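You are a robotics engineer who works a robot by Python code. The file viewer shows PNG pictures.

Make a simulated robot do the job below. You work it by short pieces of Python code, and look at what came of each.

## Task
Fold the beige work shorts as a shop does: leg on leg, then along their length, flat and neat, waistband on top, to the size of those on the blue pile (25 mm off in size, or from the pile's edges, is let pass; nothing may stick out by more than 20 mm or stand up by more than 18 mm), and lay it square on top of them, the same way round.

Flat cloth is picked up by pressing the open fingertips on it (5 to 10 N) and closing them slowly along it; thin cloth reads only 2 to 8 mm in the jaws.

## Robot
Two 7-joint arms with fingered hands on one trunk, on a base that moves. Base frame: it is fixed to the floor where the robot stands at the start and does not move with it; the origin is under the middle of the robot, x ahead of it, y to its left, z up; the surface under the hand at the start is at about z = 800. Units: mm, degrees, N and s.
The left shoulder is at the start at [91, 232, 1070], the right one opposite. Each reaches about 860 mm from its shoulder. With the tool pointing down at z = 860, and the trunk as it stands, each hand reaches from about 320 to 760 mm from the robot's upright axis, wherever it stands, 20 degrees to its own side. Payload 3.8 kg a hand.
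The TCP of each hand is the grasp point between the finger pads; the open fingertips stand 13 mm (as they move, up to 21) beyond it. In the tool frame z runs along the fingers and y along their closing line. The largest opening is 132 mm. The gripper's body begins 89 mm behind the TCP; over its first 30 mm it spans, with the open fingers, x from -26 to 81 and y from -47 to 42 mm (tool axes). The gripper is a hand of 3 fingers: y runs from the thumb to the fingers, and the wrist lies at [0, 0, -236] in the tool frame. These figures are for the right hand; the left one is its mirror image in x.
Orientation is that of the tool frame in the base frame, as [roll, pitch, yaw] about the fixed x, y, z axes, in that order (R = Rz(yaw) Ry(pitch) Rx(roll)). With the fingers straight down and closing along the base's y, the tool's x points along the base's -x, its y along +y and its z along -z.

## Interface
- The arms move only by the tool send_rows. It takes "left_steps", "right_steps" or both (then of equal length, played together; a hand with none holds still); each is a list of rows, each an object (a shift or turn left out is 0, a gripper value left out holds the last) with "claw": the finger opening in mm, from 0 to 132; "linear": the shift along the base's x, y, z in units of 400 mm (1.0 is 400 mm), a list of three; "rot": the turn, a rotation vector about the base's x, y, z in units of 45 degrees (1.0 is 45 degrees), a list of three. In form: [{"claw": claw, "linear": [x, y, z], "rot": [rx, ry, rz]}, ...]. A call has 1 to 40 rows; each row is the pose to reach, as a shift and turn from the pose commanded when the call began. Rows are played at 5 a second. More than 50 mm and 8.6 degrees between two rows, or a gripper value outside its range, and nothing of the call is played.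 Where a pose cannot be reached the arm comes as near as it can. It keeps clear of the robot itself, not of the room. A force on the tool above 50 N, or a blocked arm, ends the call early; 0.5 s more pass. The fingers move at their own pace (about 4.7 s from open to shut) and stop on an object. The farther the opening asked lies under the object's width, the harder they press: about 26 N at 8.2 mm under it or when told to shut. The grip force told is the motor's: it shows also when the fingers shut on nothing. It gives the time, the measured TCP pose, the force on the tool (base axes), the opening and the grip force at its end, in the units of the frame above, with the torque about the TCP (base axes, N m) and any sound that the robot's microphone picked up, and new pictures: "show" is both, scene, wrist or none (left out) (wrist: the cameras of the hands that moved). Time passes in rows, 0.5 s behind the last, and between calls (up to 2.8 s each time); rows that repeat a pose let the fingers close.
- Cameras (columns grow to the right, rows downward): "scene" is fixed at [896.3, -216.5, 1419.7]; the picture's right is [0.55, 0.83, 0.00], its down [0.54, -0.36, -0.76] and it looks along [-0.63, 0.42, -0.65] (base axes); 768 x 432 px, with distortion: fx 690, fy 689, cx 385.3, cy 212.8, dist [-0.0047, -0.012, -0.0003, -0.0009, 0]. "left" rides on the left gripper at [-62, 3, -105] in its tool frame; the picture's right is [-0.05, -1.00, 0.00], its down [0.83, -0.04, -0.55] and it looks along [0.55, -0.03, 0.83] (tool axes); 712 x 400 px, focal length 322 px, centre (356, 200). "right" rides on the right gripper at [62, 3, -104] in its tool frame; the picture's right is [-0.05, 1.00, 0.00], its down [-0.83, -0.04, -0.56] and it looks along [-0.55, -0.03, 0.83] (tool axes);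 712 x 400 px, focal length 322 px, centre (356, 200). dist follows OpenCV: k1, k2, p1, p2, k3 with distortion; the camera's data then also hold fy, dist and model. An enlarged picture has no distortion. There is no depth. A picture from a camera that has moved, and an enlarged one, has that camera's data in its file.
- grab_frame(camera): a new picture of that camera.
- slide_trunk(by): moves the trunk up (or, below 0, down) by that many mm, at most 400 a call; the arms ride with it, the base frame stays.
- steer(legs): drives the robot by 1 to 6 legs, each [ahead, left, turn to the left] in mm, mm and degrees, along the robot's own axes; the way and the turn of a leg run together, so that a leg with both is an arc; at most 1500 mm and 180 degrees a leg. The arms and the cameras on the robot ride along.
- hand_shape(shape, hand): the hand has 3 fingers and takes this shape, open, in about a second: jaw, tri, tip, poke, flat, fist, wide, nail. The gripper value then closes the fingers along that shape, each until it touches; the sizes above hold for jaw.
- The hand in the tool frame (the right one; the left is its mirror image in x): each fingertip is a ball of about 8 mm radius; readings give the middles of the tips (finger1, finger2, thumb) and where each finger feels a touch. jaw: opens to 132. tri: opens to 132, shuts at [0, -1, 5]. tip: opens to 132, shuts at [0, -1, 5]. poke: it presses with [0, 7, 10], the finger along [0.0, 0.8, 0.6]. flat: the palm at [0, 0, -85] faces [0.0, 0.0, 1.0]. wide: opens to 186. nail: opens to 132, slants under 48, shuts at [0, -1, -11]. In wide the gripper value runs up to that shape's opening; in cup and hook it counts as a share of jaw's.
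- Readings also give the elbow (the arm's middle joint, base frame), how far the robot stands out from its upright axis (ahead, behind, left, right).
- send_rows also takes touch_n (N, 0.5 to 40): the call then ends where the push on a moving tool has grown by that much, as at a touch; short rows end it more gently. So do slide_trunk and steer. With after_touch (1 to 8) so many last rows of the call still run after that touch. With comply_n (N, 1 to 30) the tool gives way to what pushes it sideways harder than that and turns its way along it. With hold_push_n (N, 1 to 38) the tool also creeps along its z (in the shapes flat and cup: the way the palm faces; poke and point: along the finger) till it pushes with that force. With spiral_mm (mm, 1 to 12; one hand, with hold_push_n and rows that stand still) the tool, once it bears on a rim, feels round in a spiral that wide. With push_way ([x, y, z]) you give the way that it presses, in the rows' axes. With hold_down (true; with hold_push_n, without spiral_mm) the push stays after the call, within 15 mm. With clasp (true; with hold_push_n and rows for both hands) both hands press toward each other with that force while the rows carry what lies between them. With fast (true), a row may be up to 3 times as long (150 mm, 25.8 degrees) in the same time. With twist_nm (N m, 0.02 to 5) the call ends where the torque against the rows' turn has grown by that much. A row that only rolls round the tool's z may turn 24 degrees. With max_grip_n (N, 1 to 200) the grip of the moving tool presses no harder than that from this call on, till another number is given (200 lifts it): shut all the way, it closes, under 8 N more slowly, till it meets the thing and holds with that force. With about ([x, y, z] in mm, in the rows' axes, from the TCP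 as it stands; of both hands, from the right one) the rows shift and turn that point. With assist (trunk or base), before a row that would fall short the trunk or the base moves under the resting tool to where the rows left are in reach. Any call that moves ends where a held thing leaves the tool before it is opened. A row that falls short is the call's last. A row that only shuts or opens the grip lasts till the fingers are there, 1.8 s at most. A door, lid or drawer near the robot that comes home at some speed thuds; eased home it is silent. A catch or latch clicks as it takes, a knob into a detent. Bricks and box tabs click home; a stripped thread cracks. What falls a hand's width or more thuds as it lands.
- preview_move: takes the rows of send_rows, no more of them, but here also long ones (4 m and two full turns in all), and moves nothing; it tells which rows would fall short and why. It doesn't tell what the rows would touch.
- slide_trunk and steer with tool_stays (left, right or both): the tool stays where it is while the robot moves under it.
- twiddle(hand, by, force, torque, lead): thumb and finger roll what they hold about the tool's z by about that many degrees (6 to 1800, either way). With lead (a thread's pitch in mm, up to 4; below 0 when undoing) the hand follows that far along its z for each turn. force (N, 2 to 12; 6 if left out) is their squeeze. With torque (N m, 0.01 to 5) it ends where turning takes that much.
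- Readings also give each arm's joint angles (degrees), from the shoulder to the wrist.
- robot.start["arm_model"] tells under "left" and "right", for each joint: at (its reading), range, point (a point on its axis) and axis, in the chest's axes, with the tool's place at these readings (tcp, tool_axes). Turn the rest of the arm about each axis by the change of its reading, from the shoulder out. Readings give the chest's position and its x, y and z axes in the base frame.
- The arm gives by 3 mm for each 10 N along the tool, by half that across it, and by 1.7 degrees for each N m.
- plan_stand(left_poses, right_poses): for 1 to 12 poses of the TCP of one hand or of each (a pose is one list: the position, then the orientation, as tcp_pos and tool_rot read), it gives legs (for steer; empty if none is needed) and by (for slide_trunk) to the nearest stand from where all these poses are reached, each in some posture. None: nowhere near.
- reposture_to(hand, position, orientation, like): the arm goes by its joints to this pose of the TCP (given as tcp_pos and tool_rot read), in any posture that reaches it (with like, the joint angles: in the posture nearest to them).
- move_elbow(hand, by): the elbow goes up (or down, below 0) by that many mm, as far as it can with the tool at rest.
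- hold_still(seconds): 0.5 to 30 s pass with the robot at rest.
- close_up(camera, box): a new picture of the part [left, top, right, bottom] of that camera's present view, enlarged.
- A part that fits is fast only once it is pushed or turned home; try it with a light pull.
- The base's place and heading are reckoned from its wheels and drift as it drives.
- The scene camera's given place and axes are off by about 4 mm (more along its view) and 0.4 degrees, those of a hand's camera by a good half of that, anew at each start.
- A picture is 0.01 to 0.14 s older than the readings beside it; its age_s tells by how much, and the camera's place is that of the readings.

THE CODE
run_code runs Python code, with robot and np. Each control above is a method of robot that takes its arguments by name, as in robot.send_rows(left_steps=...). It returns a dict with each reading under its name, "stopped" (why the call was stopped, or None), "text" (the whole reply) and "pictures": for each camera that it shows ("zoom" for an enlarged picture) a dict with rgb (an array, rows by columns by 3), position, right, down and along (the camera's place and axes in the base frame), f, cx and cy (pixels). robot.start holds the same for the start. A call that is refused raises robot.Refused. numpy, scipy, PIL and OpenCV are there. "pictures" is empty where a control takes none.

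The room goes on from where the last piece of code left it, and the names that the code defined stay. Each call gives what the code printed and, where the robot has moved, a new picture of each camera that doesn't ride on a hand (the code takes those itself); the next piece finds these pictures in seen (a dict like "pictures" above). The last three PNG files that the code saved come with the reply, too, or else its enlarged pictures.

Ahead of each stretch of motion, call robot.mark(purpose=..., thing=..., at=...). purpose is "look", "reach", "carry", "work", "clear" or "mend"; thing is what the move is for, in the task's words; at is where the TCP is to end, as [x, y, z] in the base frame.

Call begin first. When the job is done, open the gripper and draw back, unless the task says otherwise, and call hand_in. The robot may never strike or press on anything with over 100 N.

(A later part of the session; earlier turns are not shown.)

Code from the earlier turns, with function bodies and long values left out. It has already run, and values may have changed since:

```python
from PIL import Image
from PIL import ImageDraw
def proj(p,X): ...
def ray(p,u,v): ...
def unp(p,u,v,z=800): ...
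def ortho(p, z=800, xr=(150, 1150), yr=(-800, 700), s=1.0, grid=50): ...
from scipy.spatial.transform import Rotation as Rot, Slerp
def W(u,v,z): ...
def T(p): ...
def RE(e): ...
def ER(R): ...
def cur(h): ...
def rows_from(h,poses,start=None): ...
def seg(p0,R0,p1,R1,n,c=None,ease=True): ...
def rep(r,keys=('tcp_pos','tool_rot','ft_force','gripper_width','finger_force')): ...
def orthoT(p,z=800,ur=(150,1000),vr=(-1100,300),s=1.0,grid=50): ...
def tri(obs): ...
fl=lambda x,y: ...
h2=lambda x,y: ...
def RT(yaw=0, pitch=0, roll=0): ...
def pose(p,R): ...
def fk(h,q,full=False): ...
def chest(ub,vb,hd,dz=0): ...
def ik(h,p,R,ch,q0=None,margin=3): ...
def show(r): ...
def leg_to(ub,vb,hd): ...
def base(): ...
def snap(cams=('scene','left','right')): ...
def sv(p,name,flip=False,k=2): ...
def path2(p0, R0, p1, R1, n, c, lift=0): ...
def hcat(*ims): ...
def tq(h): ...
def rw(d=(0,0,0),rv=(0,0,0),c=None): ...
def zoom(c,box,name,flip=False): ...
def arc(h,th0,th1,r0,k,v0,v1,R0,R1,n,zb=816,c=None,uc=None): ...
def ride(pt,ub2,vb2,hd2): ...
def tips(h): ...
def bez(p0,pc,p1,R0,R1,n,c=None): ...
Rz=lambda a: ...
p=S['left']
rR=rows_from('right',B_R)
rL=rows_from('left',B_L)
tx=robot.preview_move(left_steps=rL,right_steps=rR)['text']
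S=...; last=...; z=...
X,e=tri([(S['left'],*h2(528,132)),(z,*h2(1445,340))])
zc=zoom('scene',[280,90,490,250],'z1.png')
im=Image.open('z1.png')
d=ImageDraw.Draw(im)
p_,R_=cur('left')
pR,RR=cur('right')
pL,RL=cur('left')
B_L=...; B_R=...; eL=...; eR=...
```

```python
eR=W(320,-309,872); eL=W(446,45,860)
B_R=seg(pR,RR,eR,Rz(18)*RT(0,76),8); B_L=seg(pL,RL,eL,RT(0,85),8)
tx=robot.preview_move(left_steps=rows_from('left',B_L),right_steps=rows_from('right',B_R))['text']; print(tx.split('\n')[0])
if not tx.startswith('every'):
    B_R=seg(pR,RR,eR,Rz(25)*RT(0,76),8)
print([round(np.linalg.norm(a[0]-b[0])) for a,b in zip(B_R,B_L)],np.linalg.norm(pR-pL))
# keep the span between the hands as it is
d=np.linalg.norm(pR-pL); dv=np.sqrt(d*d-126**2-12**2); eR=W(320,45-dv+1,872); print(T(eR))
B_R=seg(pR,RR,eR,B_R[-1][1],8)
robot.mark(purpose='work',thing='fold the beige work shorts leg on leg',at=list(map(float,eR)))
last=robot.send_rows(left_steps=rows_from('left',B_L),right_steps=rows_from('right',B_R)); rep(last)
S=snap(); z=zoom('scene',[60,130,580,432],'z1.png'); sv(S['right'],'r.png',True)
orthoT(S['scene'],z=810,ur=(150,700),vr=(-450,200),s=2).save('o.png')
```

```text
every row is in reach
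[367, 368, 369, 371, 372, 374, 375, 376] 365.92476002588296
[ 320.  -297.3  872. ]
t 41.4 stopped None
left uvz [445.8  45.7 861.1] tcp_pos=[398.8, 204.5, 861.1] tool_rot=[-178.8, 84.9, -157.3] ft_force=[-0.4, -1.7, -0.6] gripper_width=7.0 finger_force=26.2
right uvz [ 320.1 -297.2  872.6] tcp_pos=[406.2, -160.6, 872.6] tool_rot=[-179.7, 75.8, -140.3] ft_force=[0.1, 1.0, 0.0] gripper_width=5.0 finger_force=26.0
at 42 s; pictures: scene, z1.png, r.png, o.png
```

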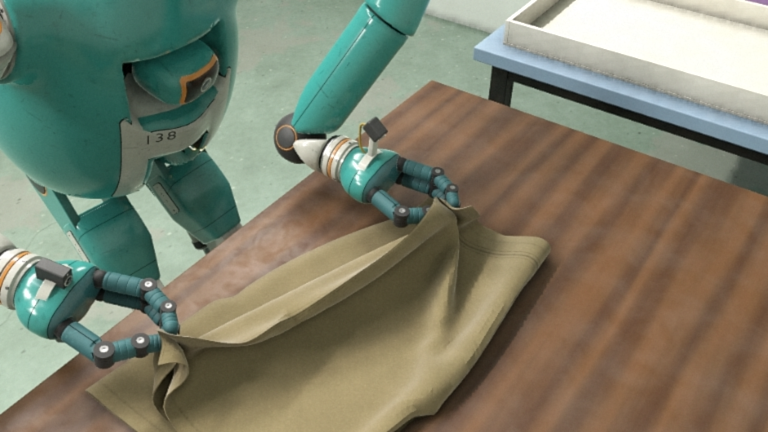

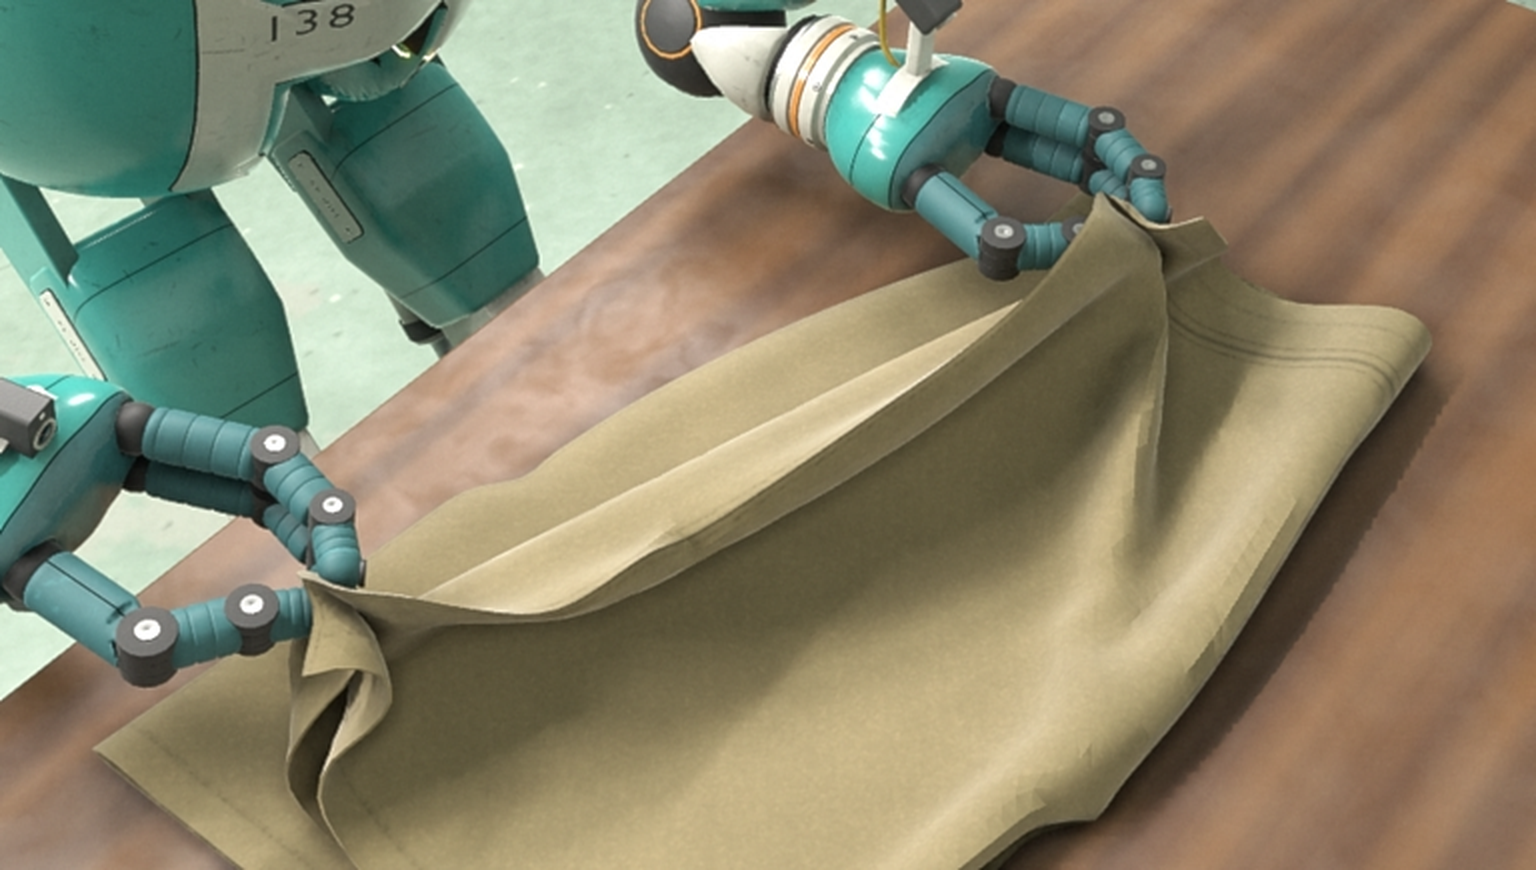

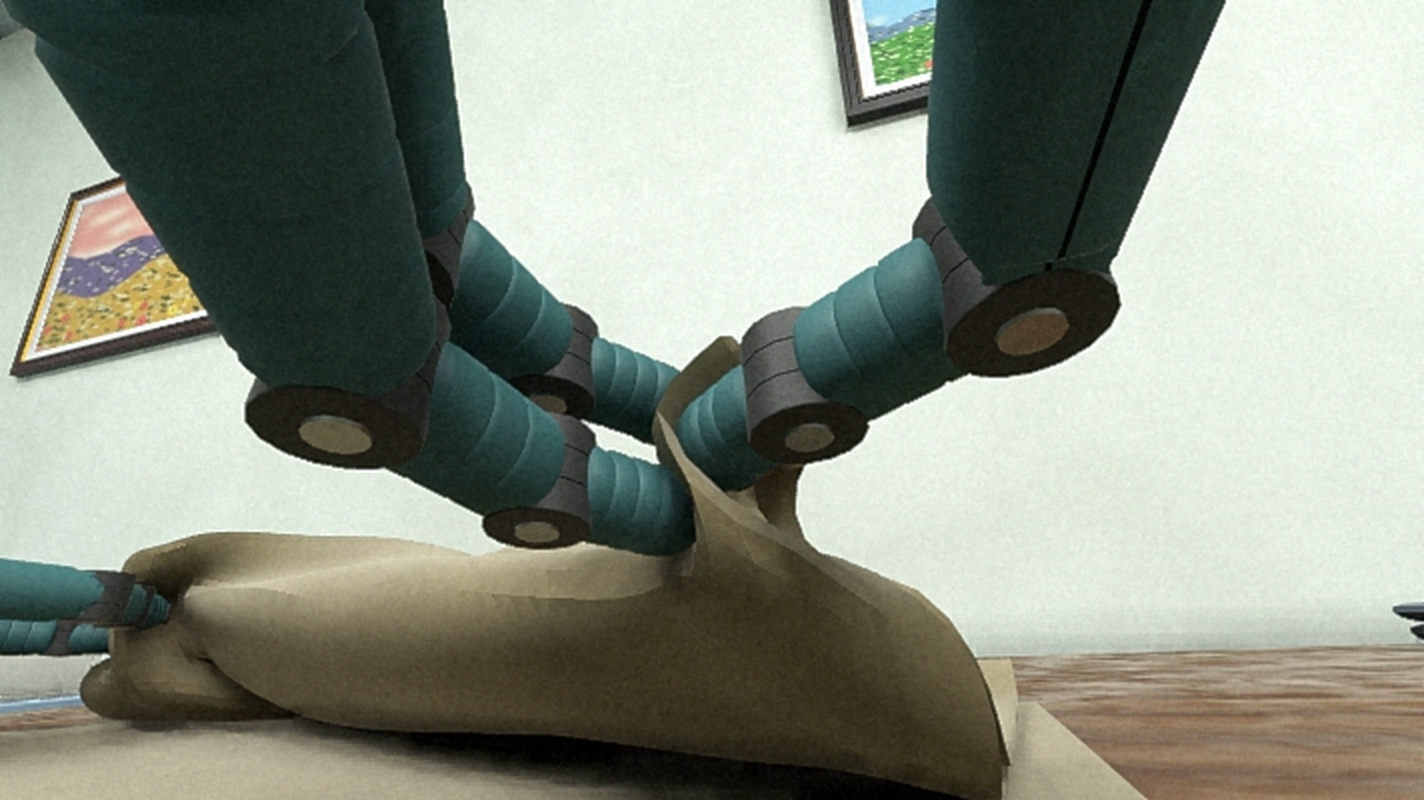

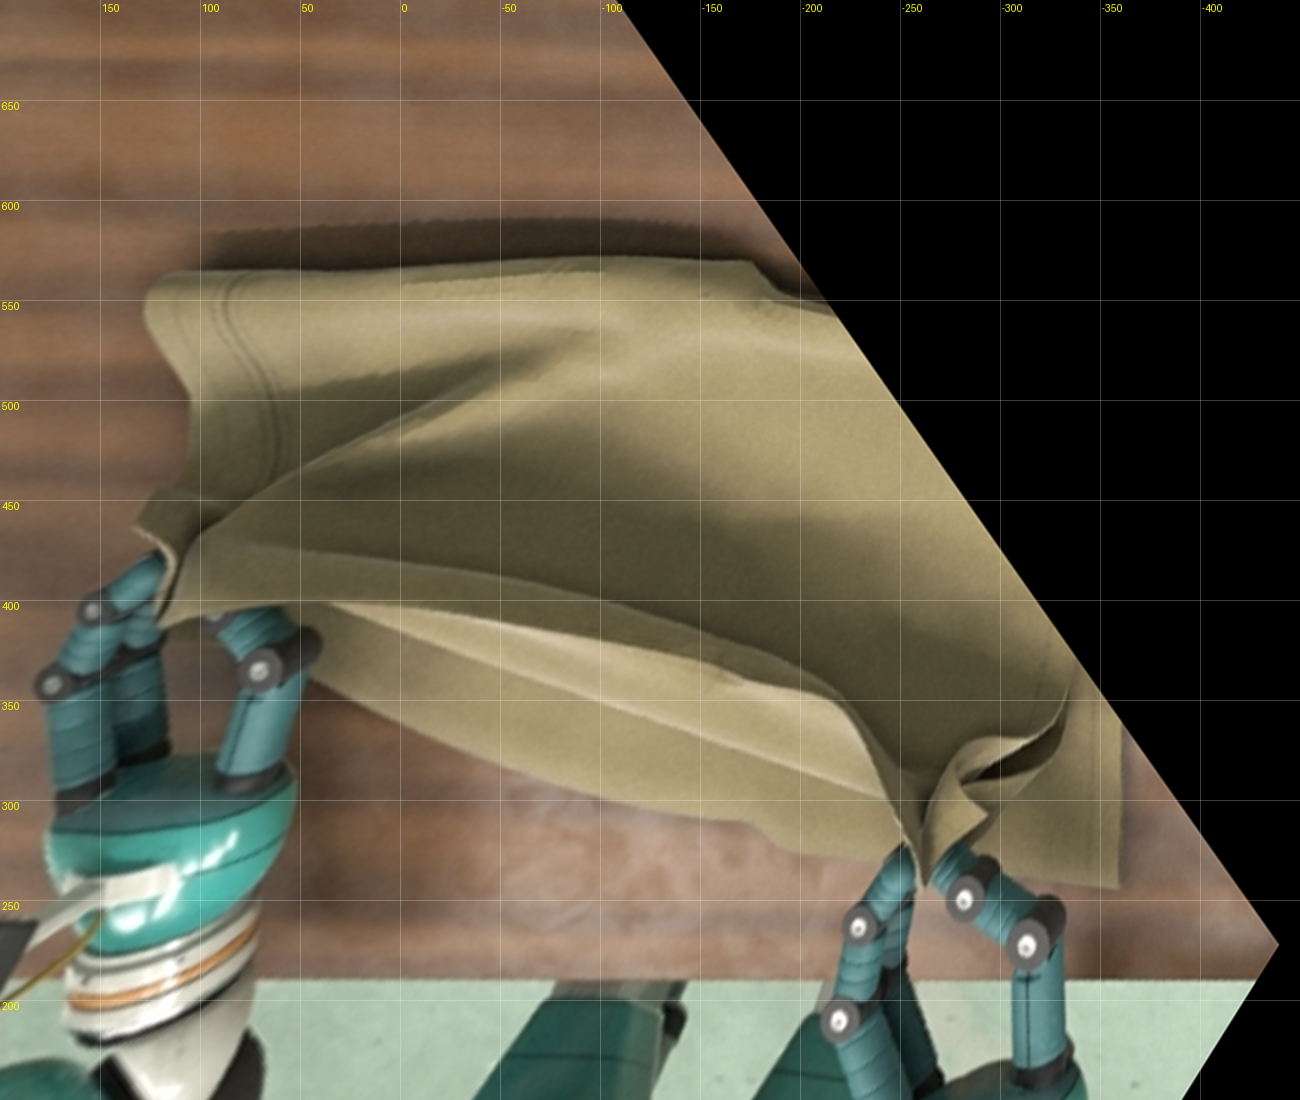

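```python
robot.mark(purpose='clear',thing='edge of the beige work shorts',at=list(map(float,W(305,-299,872))))
R=[rw((-2,0,0),c=50),rw((-6,0,0),c=50),rw((-10,-1,0),c=50),rw((-14,-2,0),c=50)]+[rw((-16,-2,0),c=50)]*3
L=[rw((-1,0,0),c=50),rw((-3,0,0),c=50),rw((-6,0,0),c=50),rw((-10,0,0),c=50)]+[rw((-14,0,0),c=50)]*3
last=robot.send_rows(left_steps=L,right_steps=R); rep(last)
S=snap(); z=zoom('scene',[60,130,580,432],'z1.png'); sv(S['right'],'r.png',True)
orthoT(S['scene'],z=810,ur=(150,700),vr=(-450,200),s=2).save('o.png')
```

```text
t 43.8 stopped None
left uvz [431.6  46.  860. ] tcp_pos=[385.4, 199.6, 860.0] tool_rot=[-179.3, 84.8, -157.7] ft_force=[-0.4, -0.9, -0.1] gripper_width=41.0 finger_force=1.0
right uvz [ 304.  -300.1  871.9] tcp_pos=[392.3, -169.2, 871.9] tool_rot=[-178.6, 75.9, -139.3] ft_force=[-0.2, 0.2, 0.1] gripper_width=49.7 finger_force=0.1
at 44 s; pictures: scene, z1.png, r.png, o.png
```

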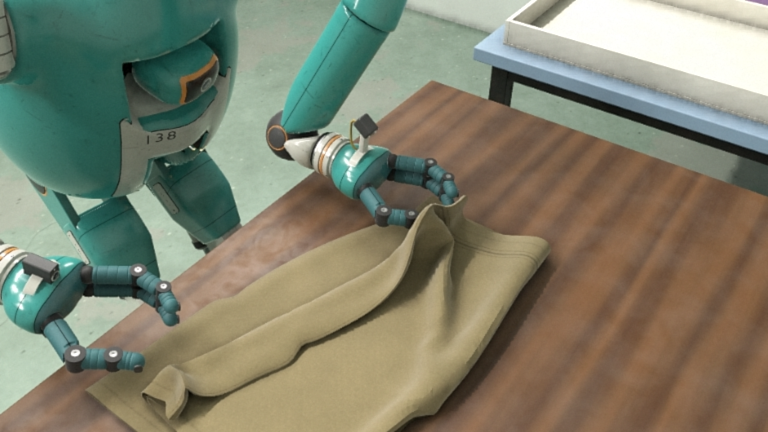

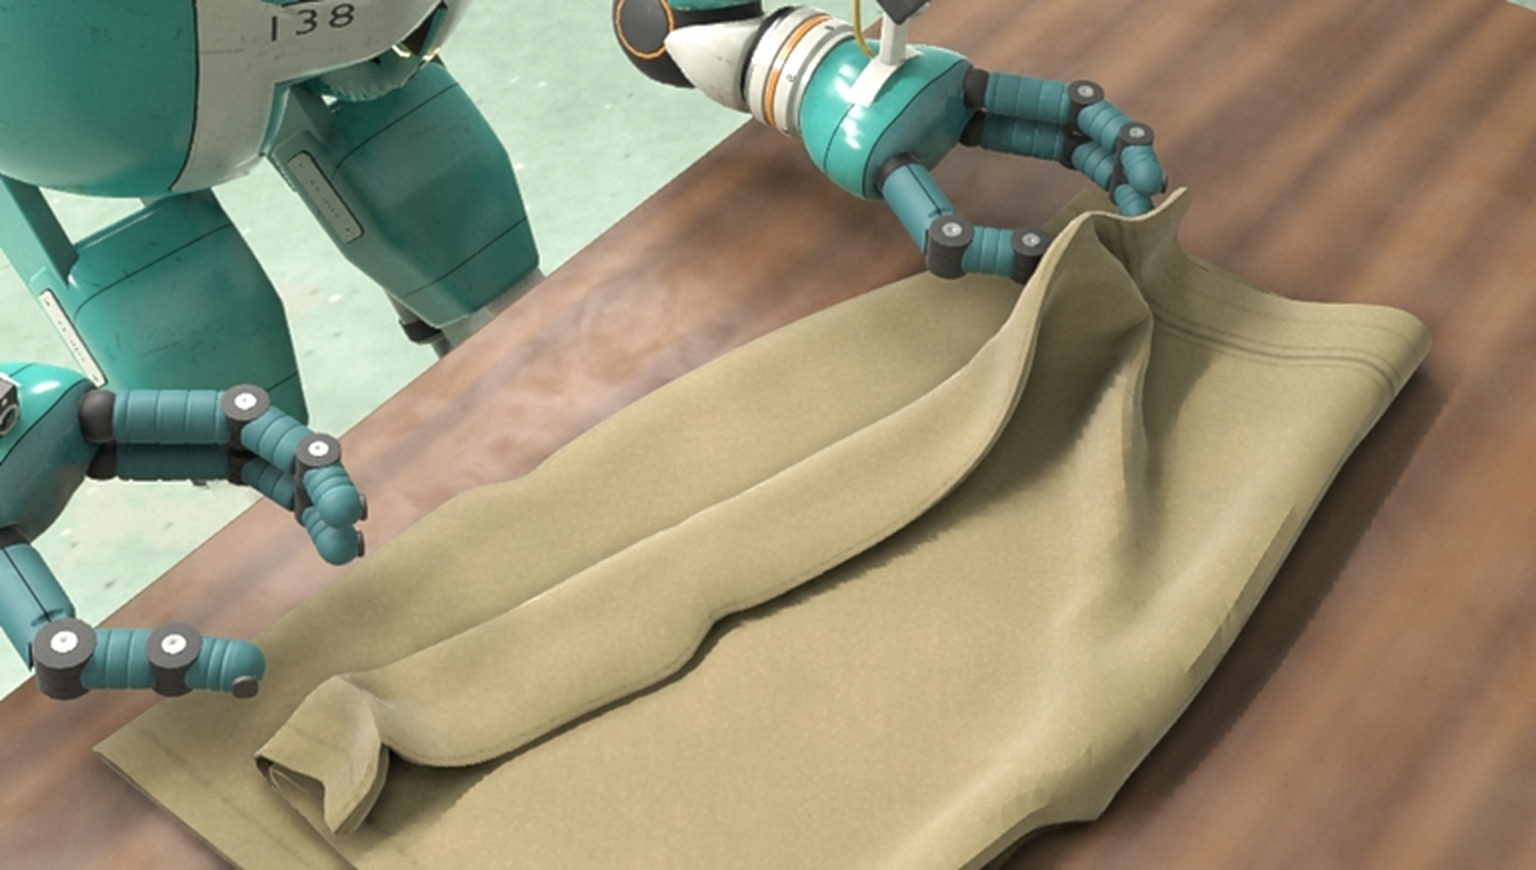

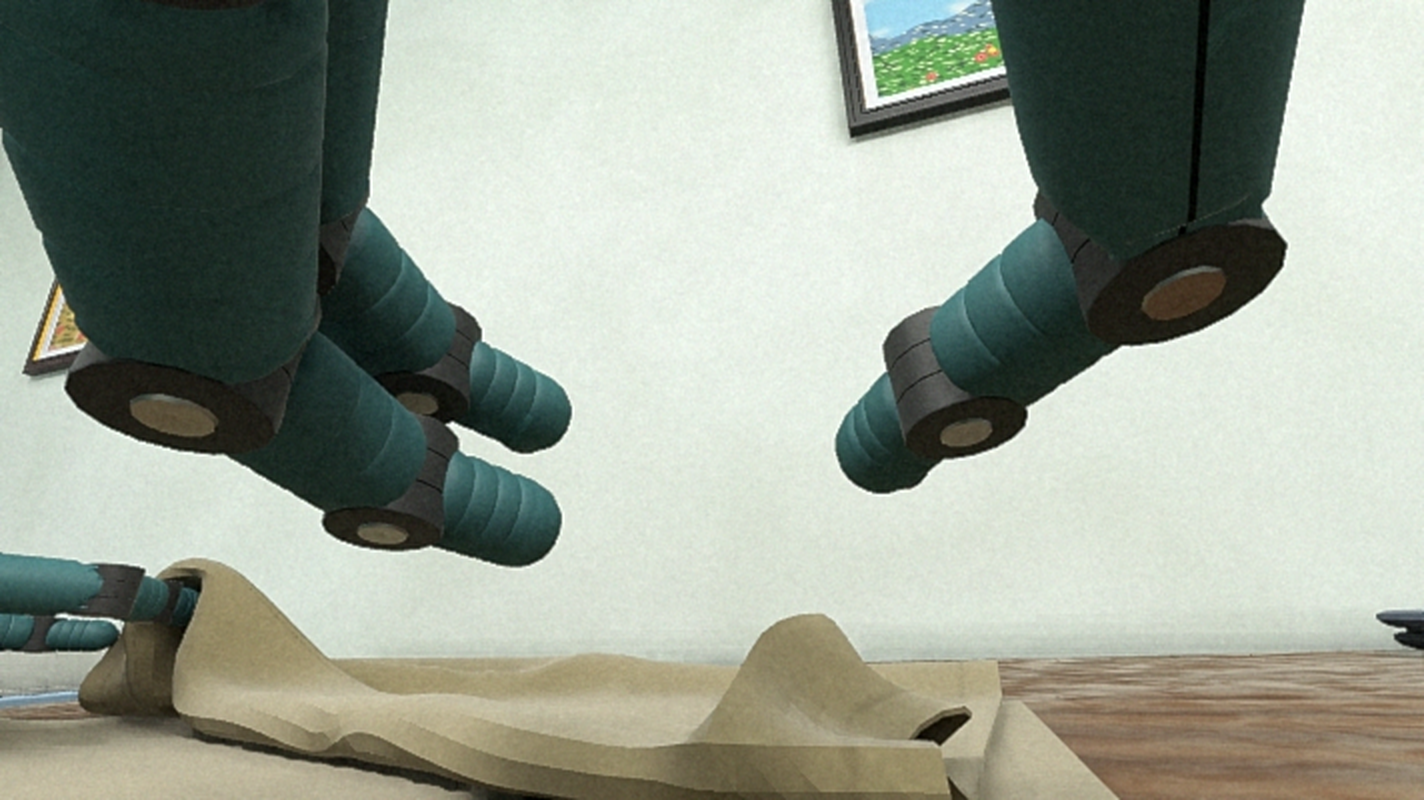

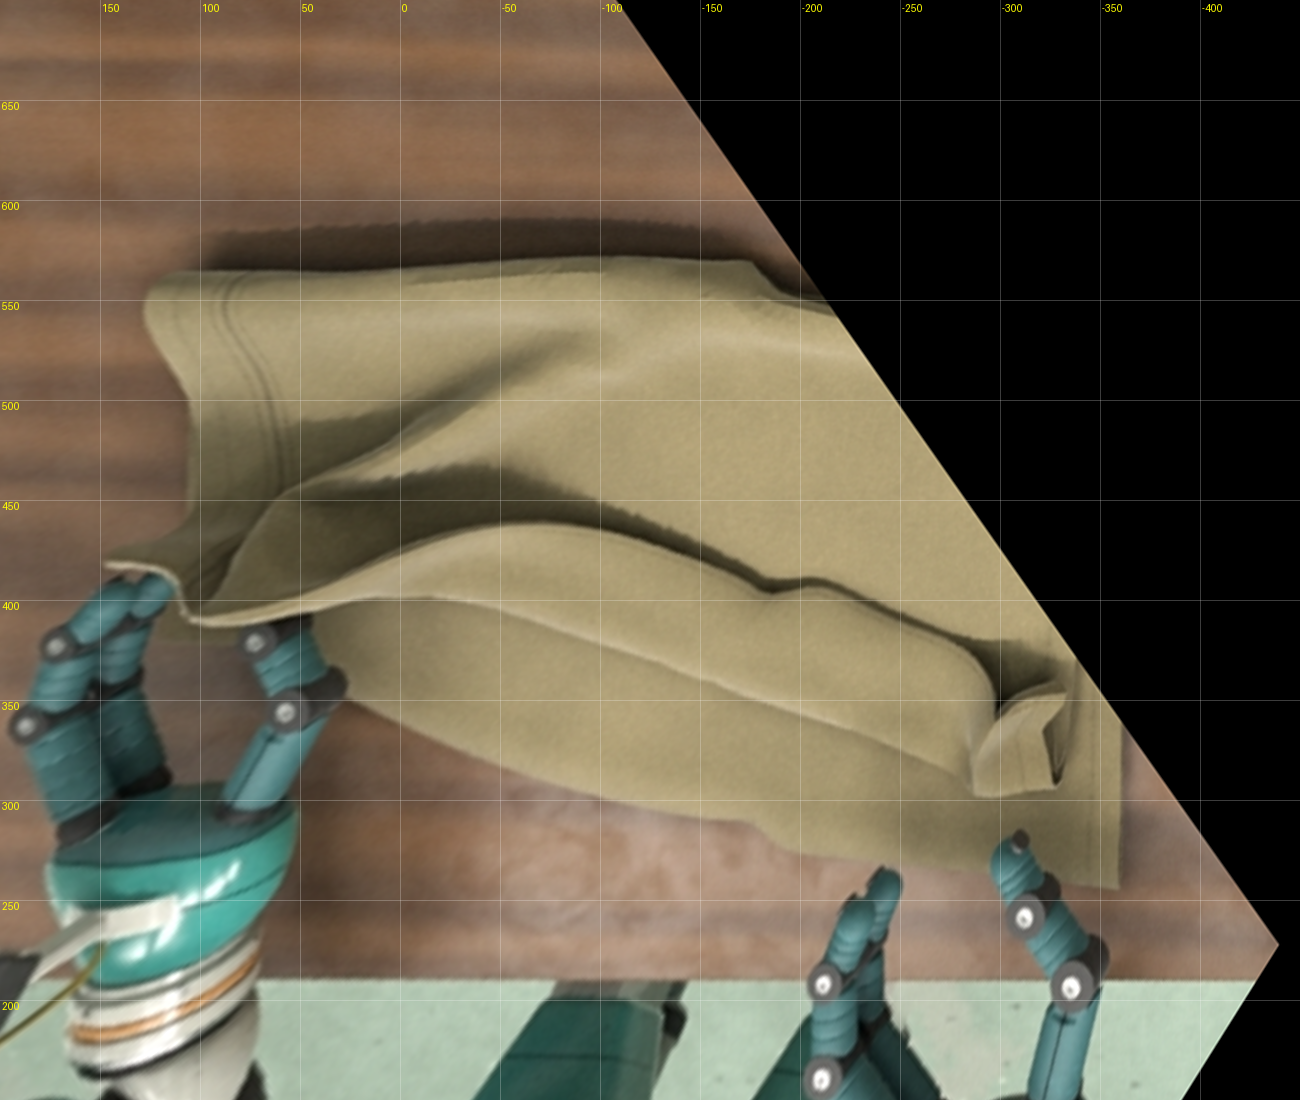

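```python
sv(S['left'],'l.png'); zoom('scene',[370,160,530,280],'z1.png'); zoom('scene',[110,320,290,432],'z2.png')
print(last['left_fingertips'],last['left_joint angles'],last['right_joint angles'])
```

```text
[[-12.1, 27.0, 5.4], [11.8, 26.7, 4.9], [0.2, -28.9, 3.7]] [135.6, 22.4, -134.5, 122.7, -156.9, 108.5, 67.6] [127.0, 118.2, -146.2, 143.8, -60.5, -37.7, 43.0]
at 44 s; pictures: l.png, z1.png, z2.png
```

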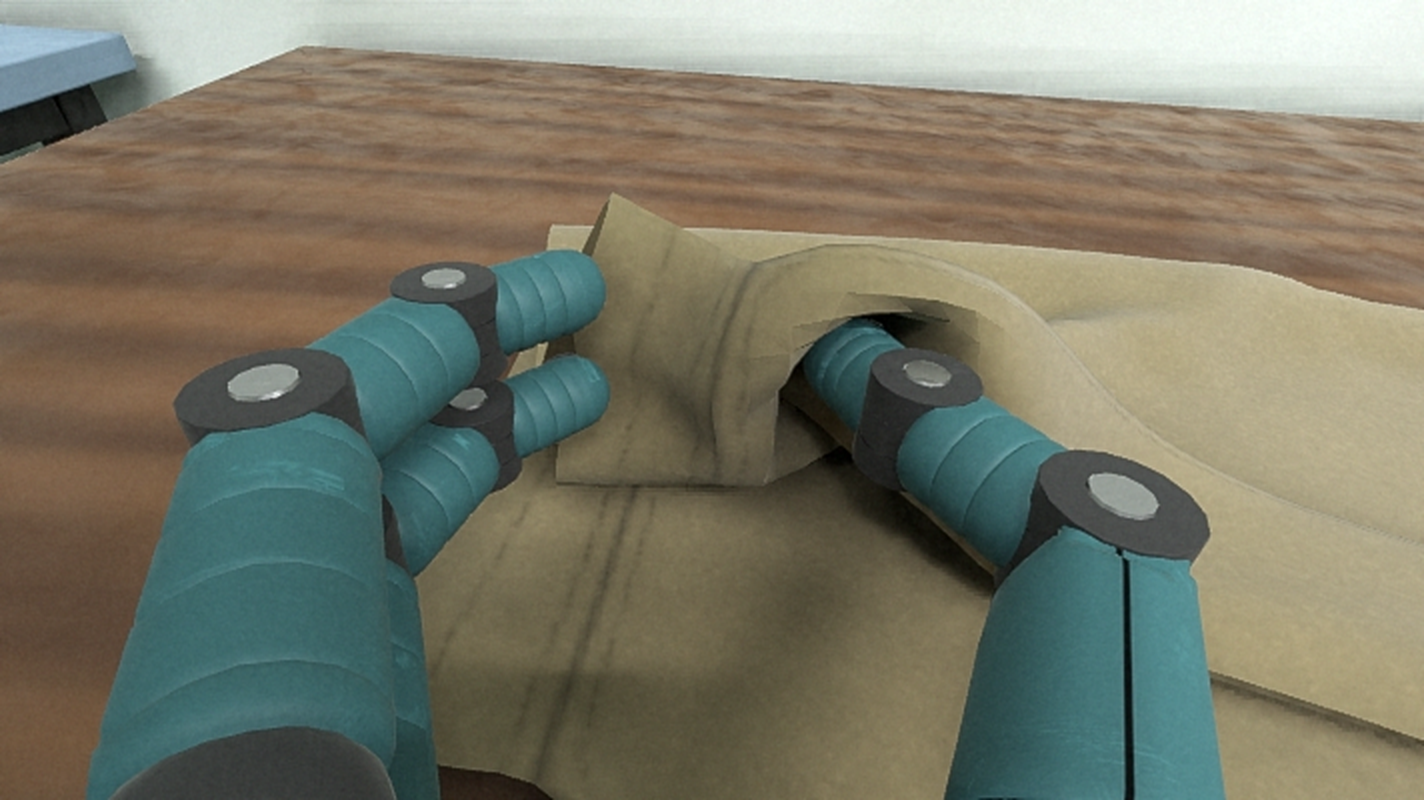

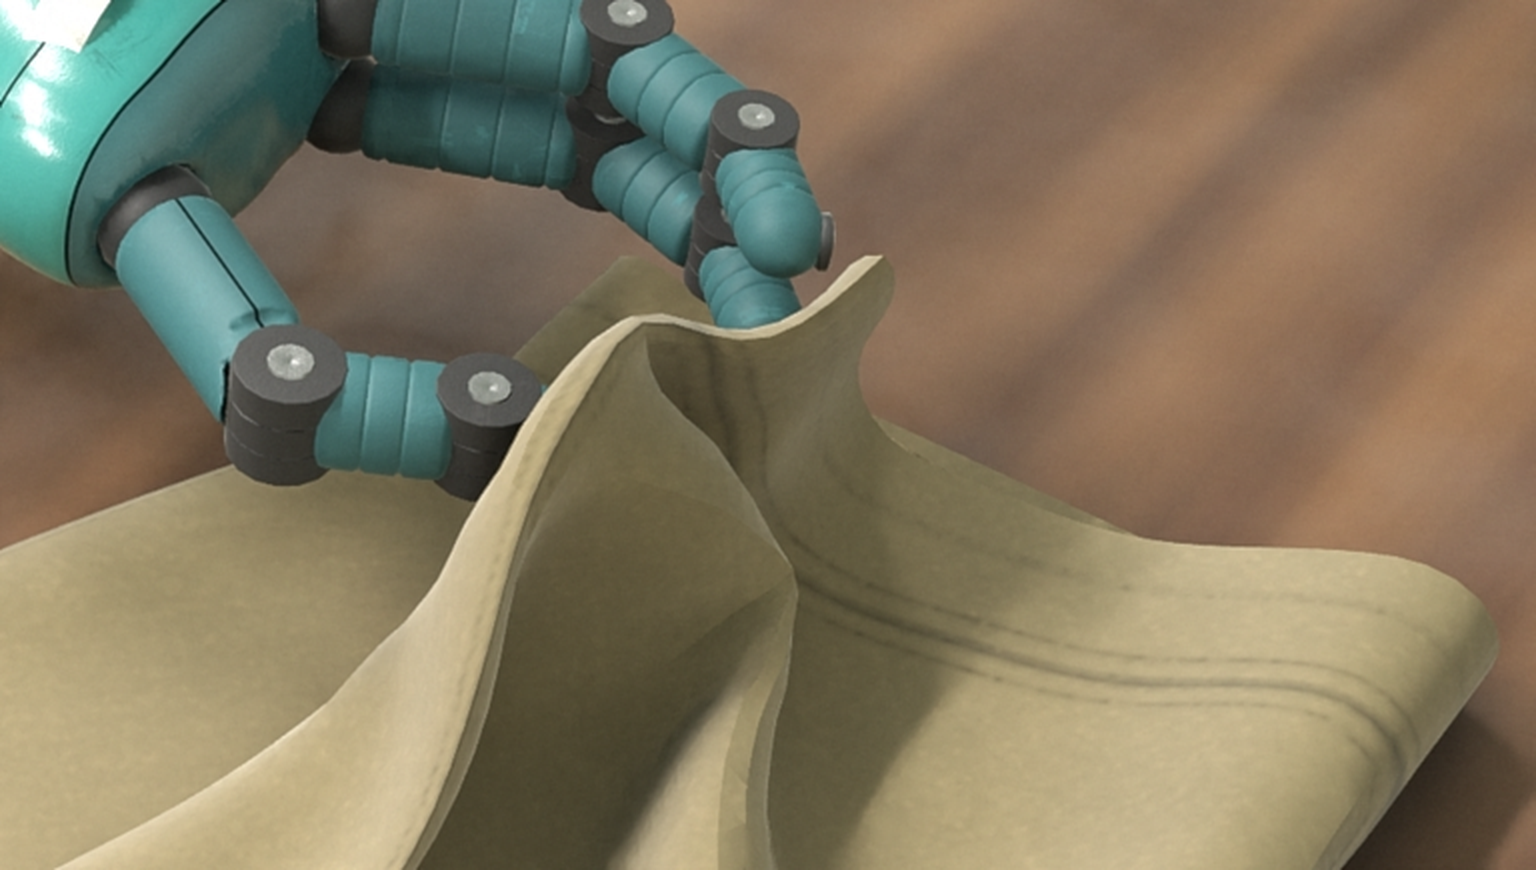

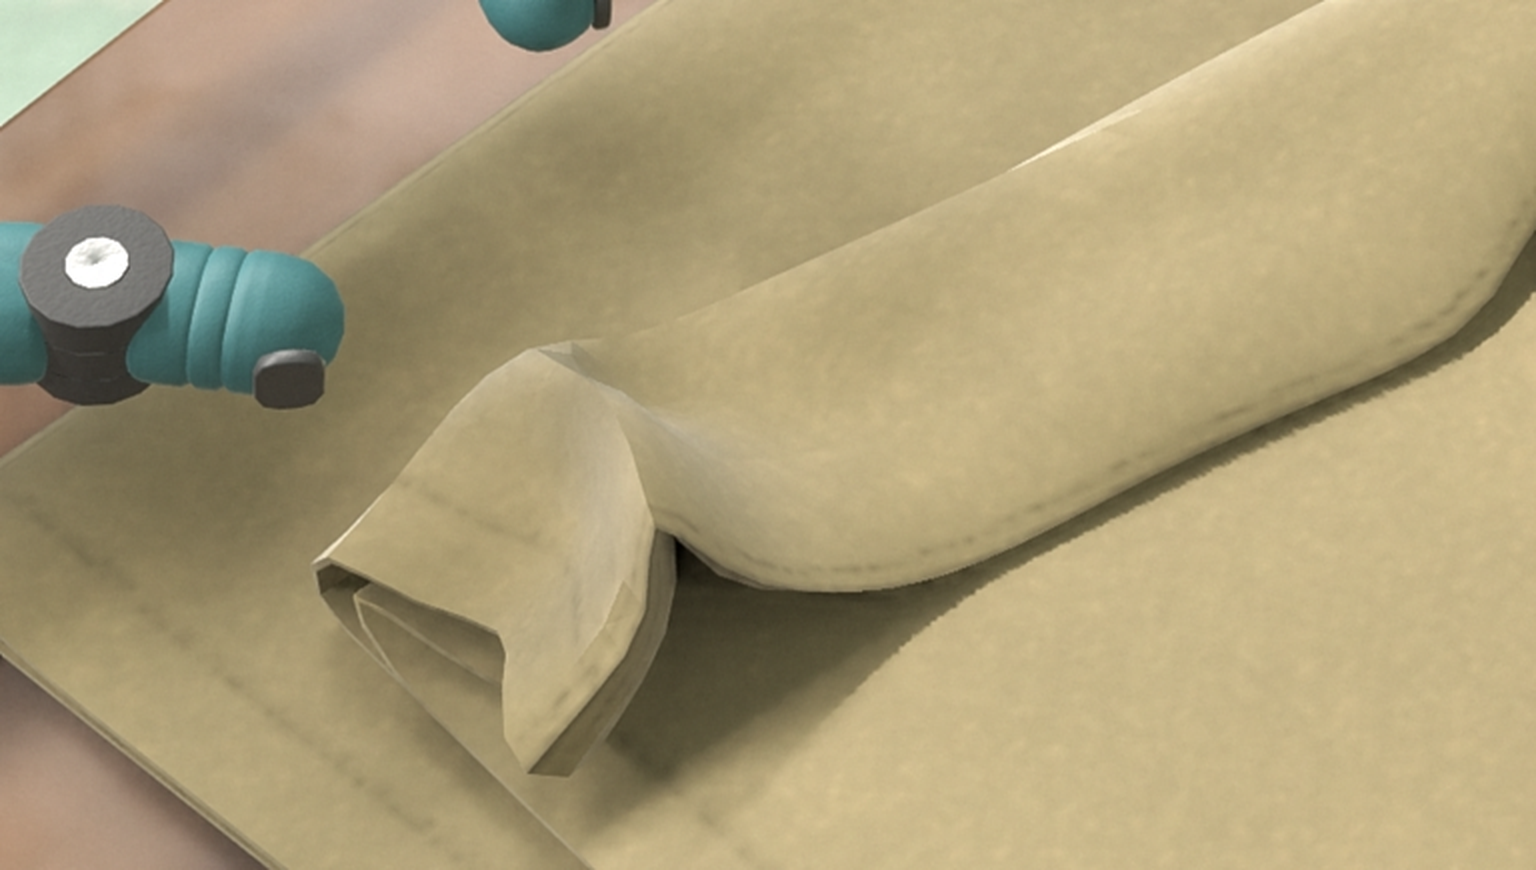

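```python
from scipy.interpolate import CubicSpline
def spline(pts,R0,R1,n,c=None,rot=(0,1),ease=0.4):
    pts=np.array(pts); d=np.r_[0,np.cumsum(np.linalg.norm(np.diff(pts,axis=0),axis=1)**0.8)]; d/=d[-1]
    cs=CubicSpline(d,pts,bc_type='natural'); s=Slerp([0,1],Rot.concatenate([R0,R1])); out=[]
    for i in range(1,n+1):
        t=i/n; te=(1-ease)*t+ease*t*t*(3-2*t); tr=float(np.clip((t-rot[0])/(rot[1]-rot[0]),0,1)); tr=0.75*tr+0.25*tr*tr*(3-2*tr)
        out.append((cs(te),s(tr),c))
    return out
pR,RR=cur('right');pL,RL=cur('left')
eL=W(480,-5,915); eR=W(415,-250,890)
B_L=spline([pL,W(392,46,872),W(395,35,920),eL],RL,RT(-14,0),16,c=120,rot=(0.12,1))
B_R=spline([pR,W(335,-290,895),eR],RR,RT(-14,0),16,c=120)
rL=rows_from('left',B_L);rR=rows_from('right',B_R)
tx=robot.preview_move(left_steps=rL,right_steps=rR)['text']; print(tx)
if tx.startswith('every'):
    robot.mark(purpose='mend',thing='folded-back edge of the beige work shorts',at=list(map(float,eR)))
    last=robot.send_rows(left_steps=rL,right_steps=rR); rep(last); print(last['left_joint angles'],last['right_joint angles'])
    S=snap(); z=zoom('scene',[60,130,580,432],'z1.png'); sv(S['left'],'l.png'); sv(S['right'],'r.png',True)
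```

```text
right hand would fall short: row 1, 2, 3, 4, 5, 6, 7, 8, 9, 10, 11 (row 1: joint 3, 4 at its end (1 is at the shoulder); short by 5.0 mm and 4.0 degrees; another posture of the arm reaches the last pose; with assist the robot looks for a place from which the rows are in reach)
left fingertips at the last pose, as now bent (base frame): [[458.0, 198.0, 910.0], [435.0, 195.0, 910.0], [453.0, 141.0, 911.0]]
right fingertips at the last pose, as now bent (base frame): [[461.0, -50.0, 886.0], [485.0, -47.0, 886.0], [481.0, -115.0, 887.0]]
at 44 s; pictures: scene
```

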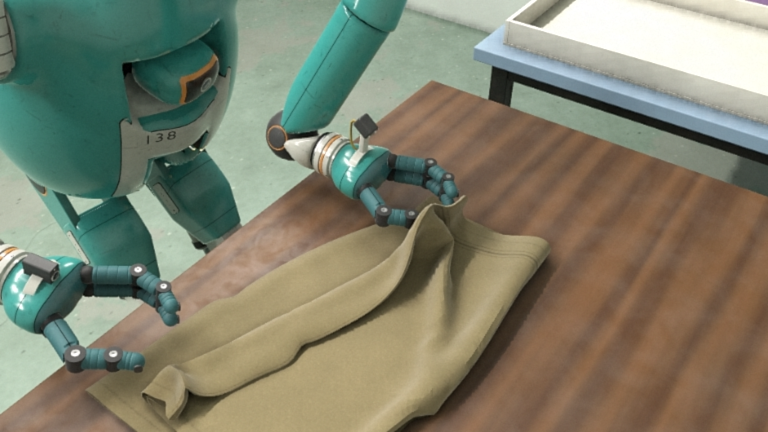

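```python
B_R=spline([pR,W(370,-300,898),W(415,-275,905),eR],RR,RT(-14,0),16,c=120,rot=(0.15,1),ease=0.2)
rR=rows_from('right',B_R)
tx=robot.preview_move(left_steps=rL,right_steps=rR)['text']; print(tx)
if tx.startswith('every'):
    robot.mark(purpose='mend',thing='folded-back edge of the beige work shorts',at=list(map(float,eR)))
    last=robot.send_rows(left_steps=rL,right_steps=rR); rep(last); print(last['left_joint angles'],last['right_joint angles'])
    S=snap(); z=zoom('scene',[60,130,580,432],'z1.png'); sv(S['left'],'l.png'); sv(S['right'],'r.png',True)
```

```text
every row is in reach
left fingertips at the last pose, as now bent (base frame): [[458.0, 198.0, 910.0], [435.0, 195.0, 910.0], [453.0, 141.0, 911.0]]
right fingertips at the last pose, as now bent (base frame): [[461.0, -50.0, 886.0], [485.0, -47.0, 886.0], [481.0, -115.0, 887.0]]
t 47.5 stopped None
left uvz [479.7  -5.3 914.8] tcp_pos=[448.9, 169.3, 914.8] tool_rot=[-179.9, -0.1, -172.9] ft_force=[-0.2, 0.2, -0.1] gripper_width=119.5 finger_force=0.1
right uvz [ 414.8 -249.5  890.7] tcp_pos=[477.1, -81.8, 890.7] tool_rot=[180.0, -0.1, -172.7] ft_force=[0.3, -0.2, -0.1] gripper_width=119.0 finger_force=0.1
[136.0, 34.8, -99.6, 60.9, -62.8, 83.6, -49.1] [137.0, 68.8, -108.7, 91.5, 113.0, -76.0, -36.7]
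at 47 s; pictures: scene, z1.png, l.png, r.png
```

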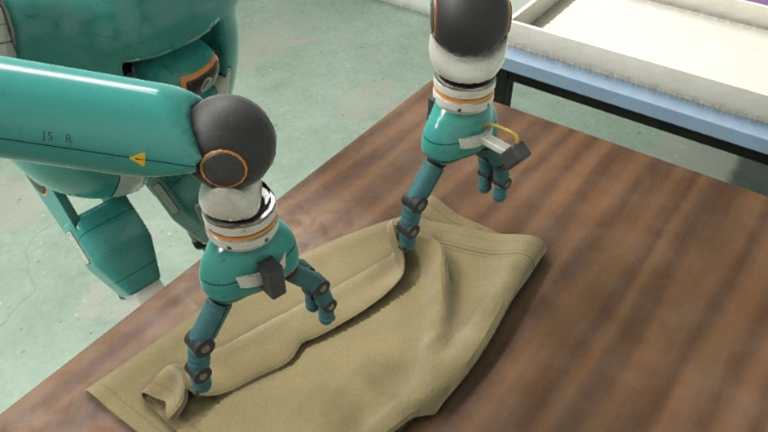

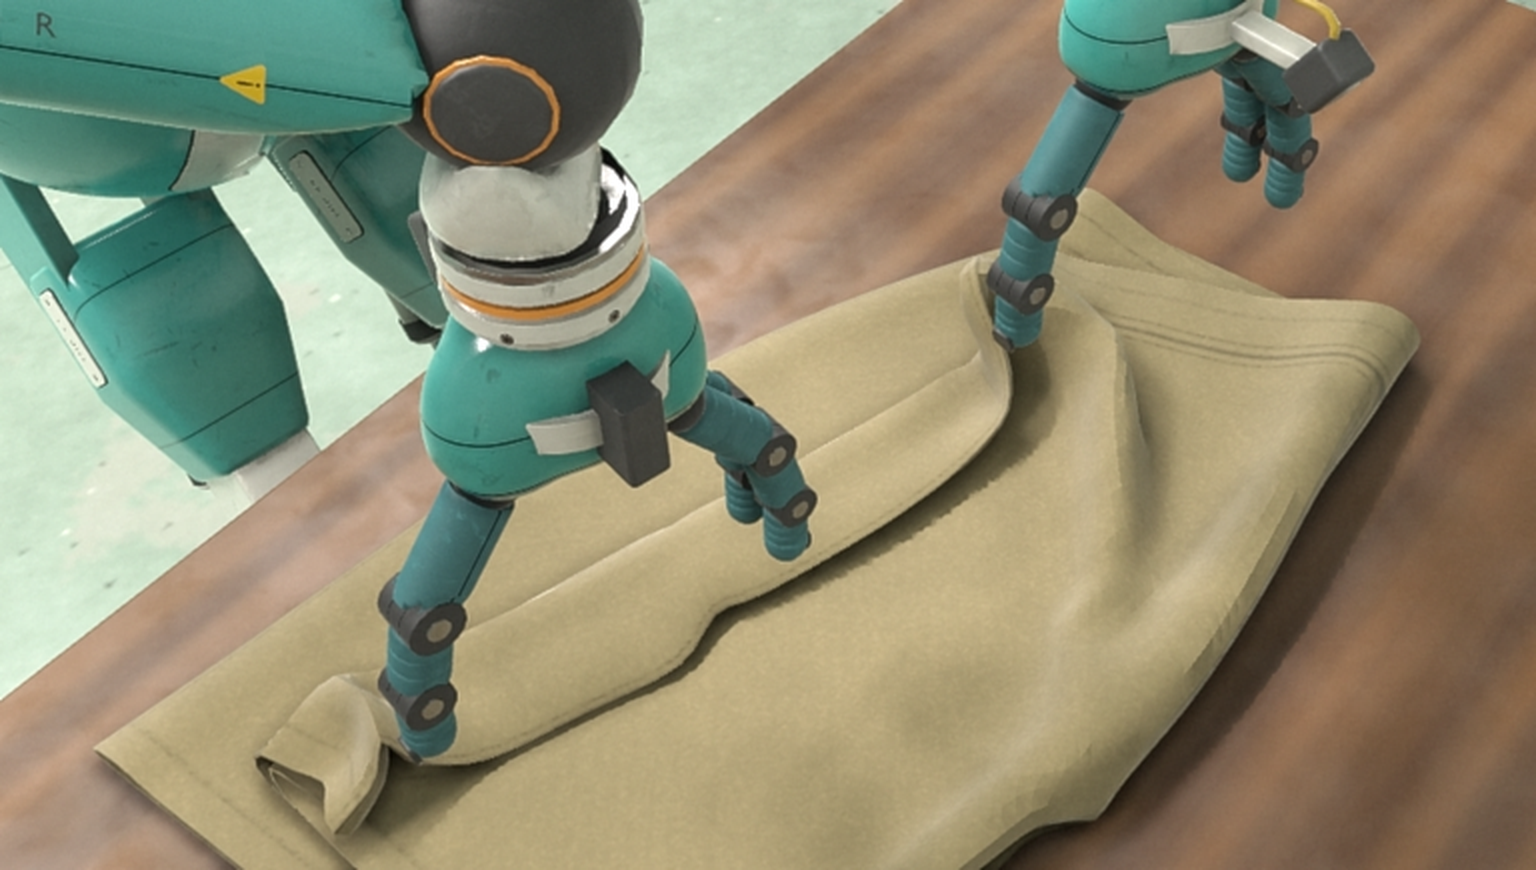

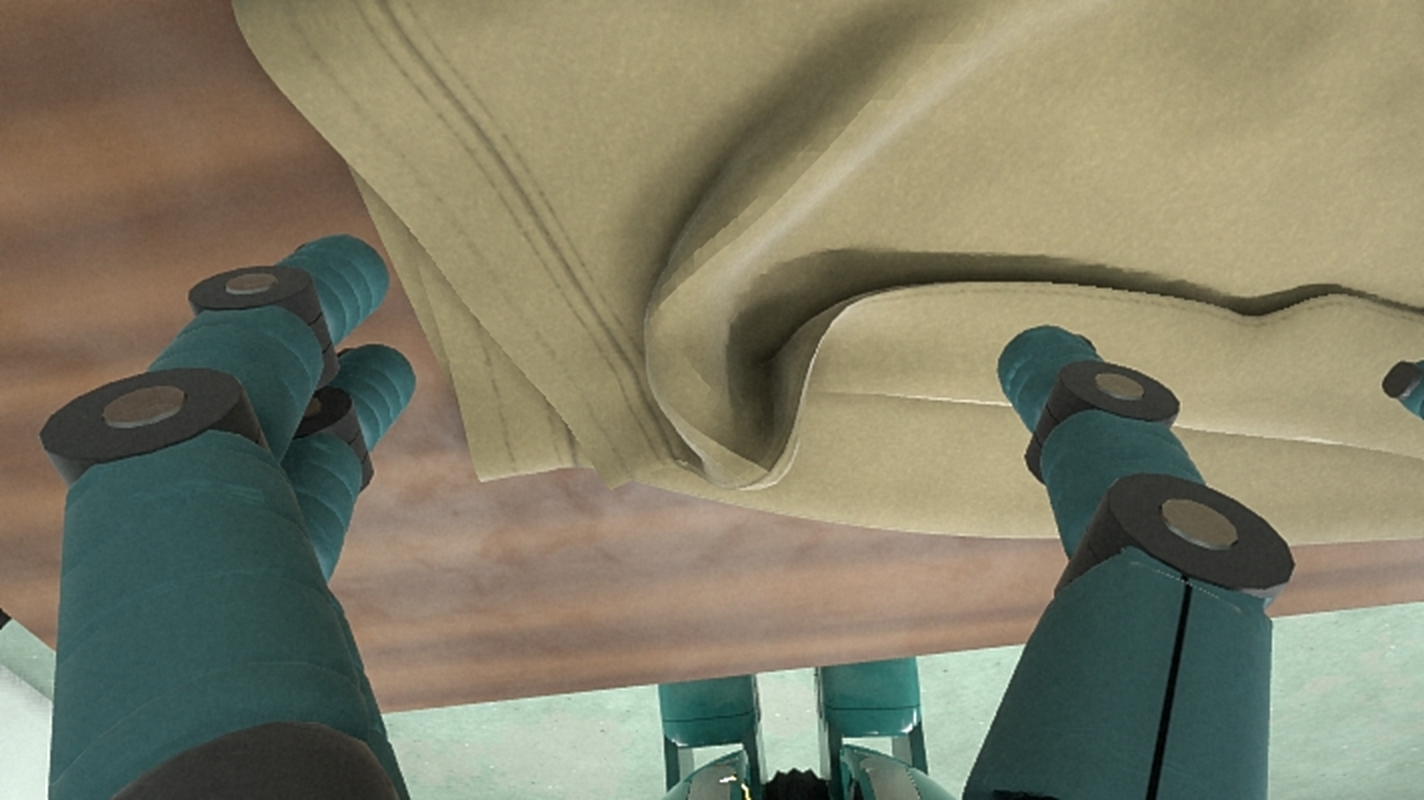

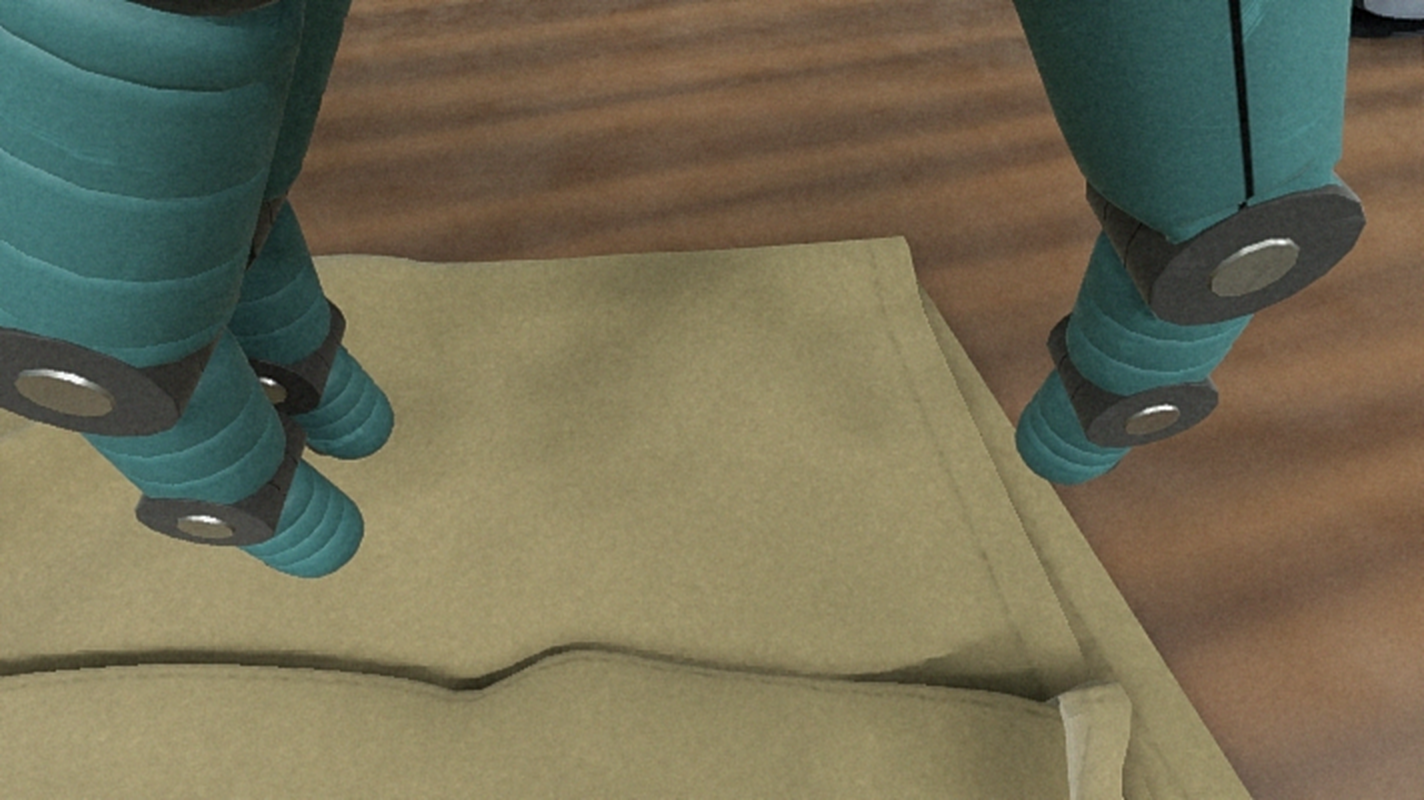

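```python
orthoT(S['left'],z=812,ur=(220,620),vr=(-400,200),s=2.3,grid=25).save('o1.png')
orthoT(S['right'],z=812,ur=(300,620),vr=(-420,-100),s=2.5,grid=25).save('o2.png')
orthoT(z,z=812,ur=(220,620),vr=(-400,200),s=2.3,grid=25).save('o3.png')
```

```text
at 47 s; pictures: o1.png, o2.png, o3.png
```

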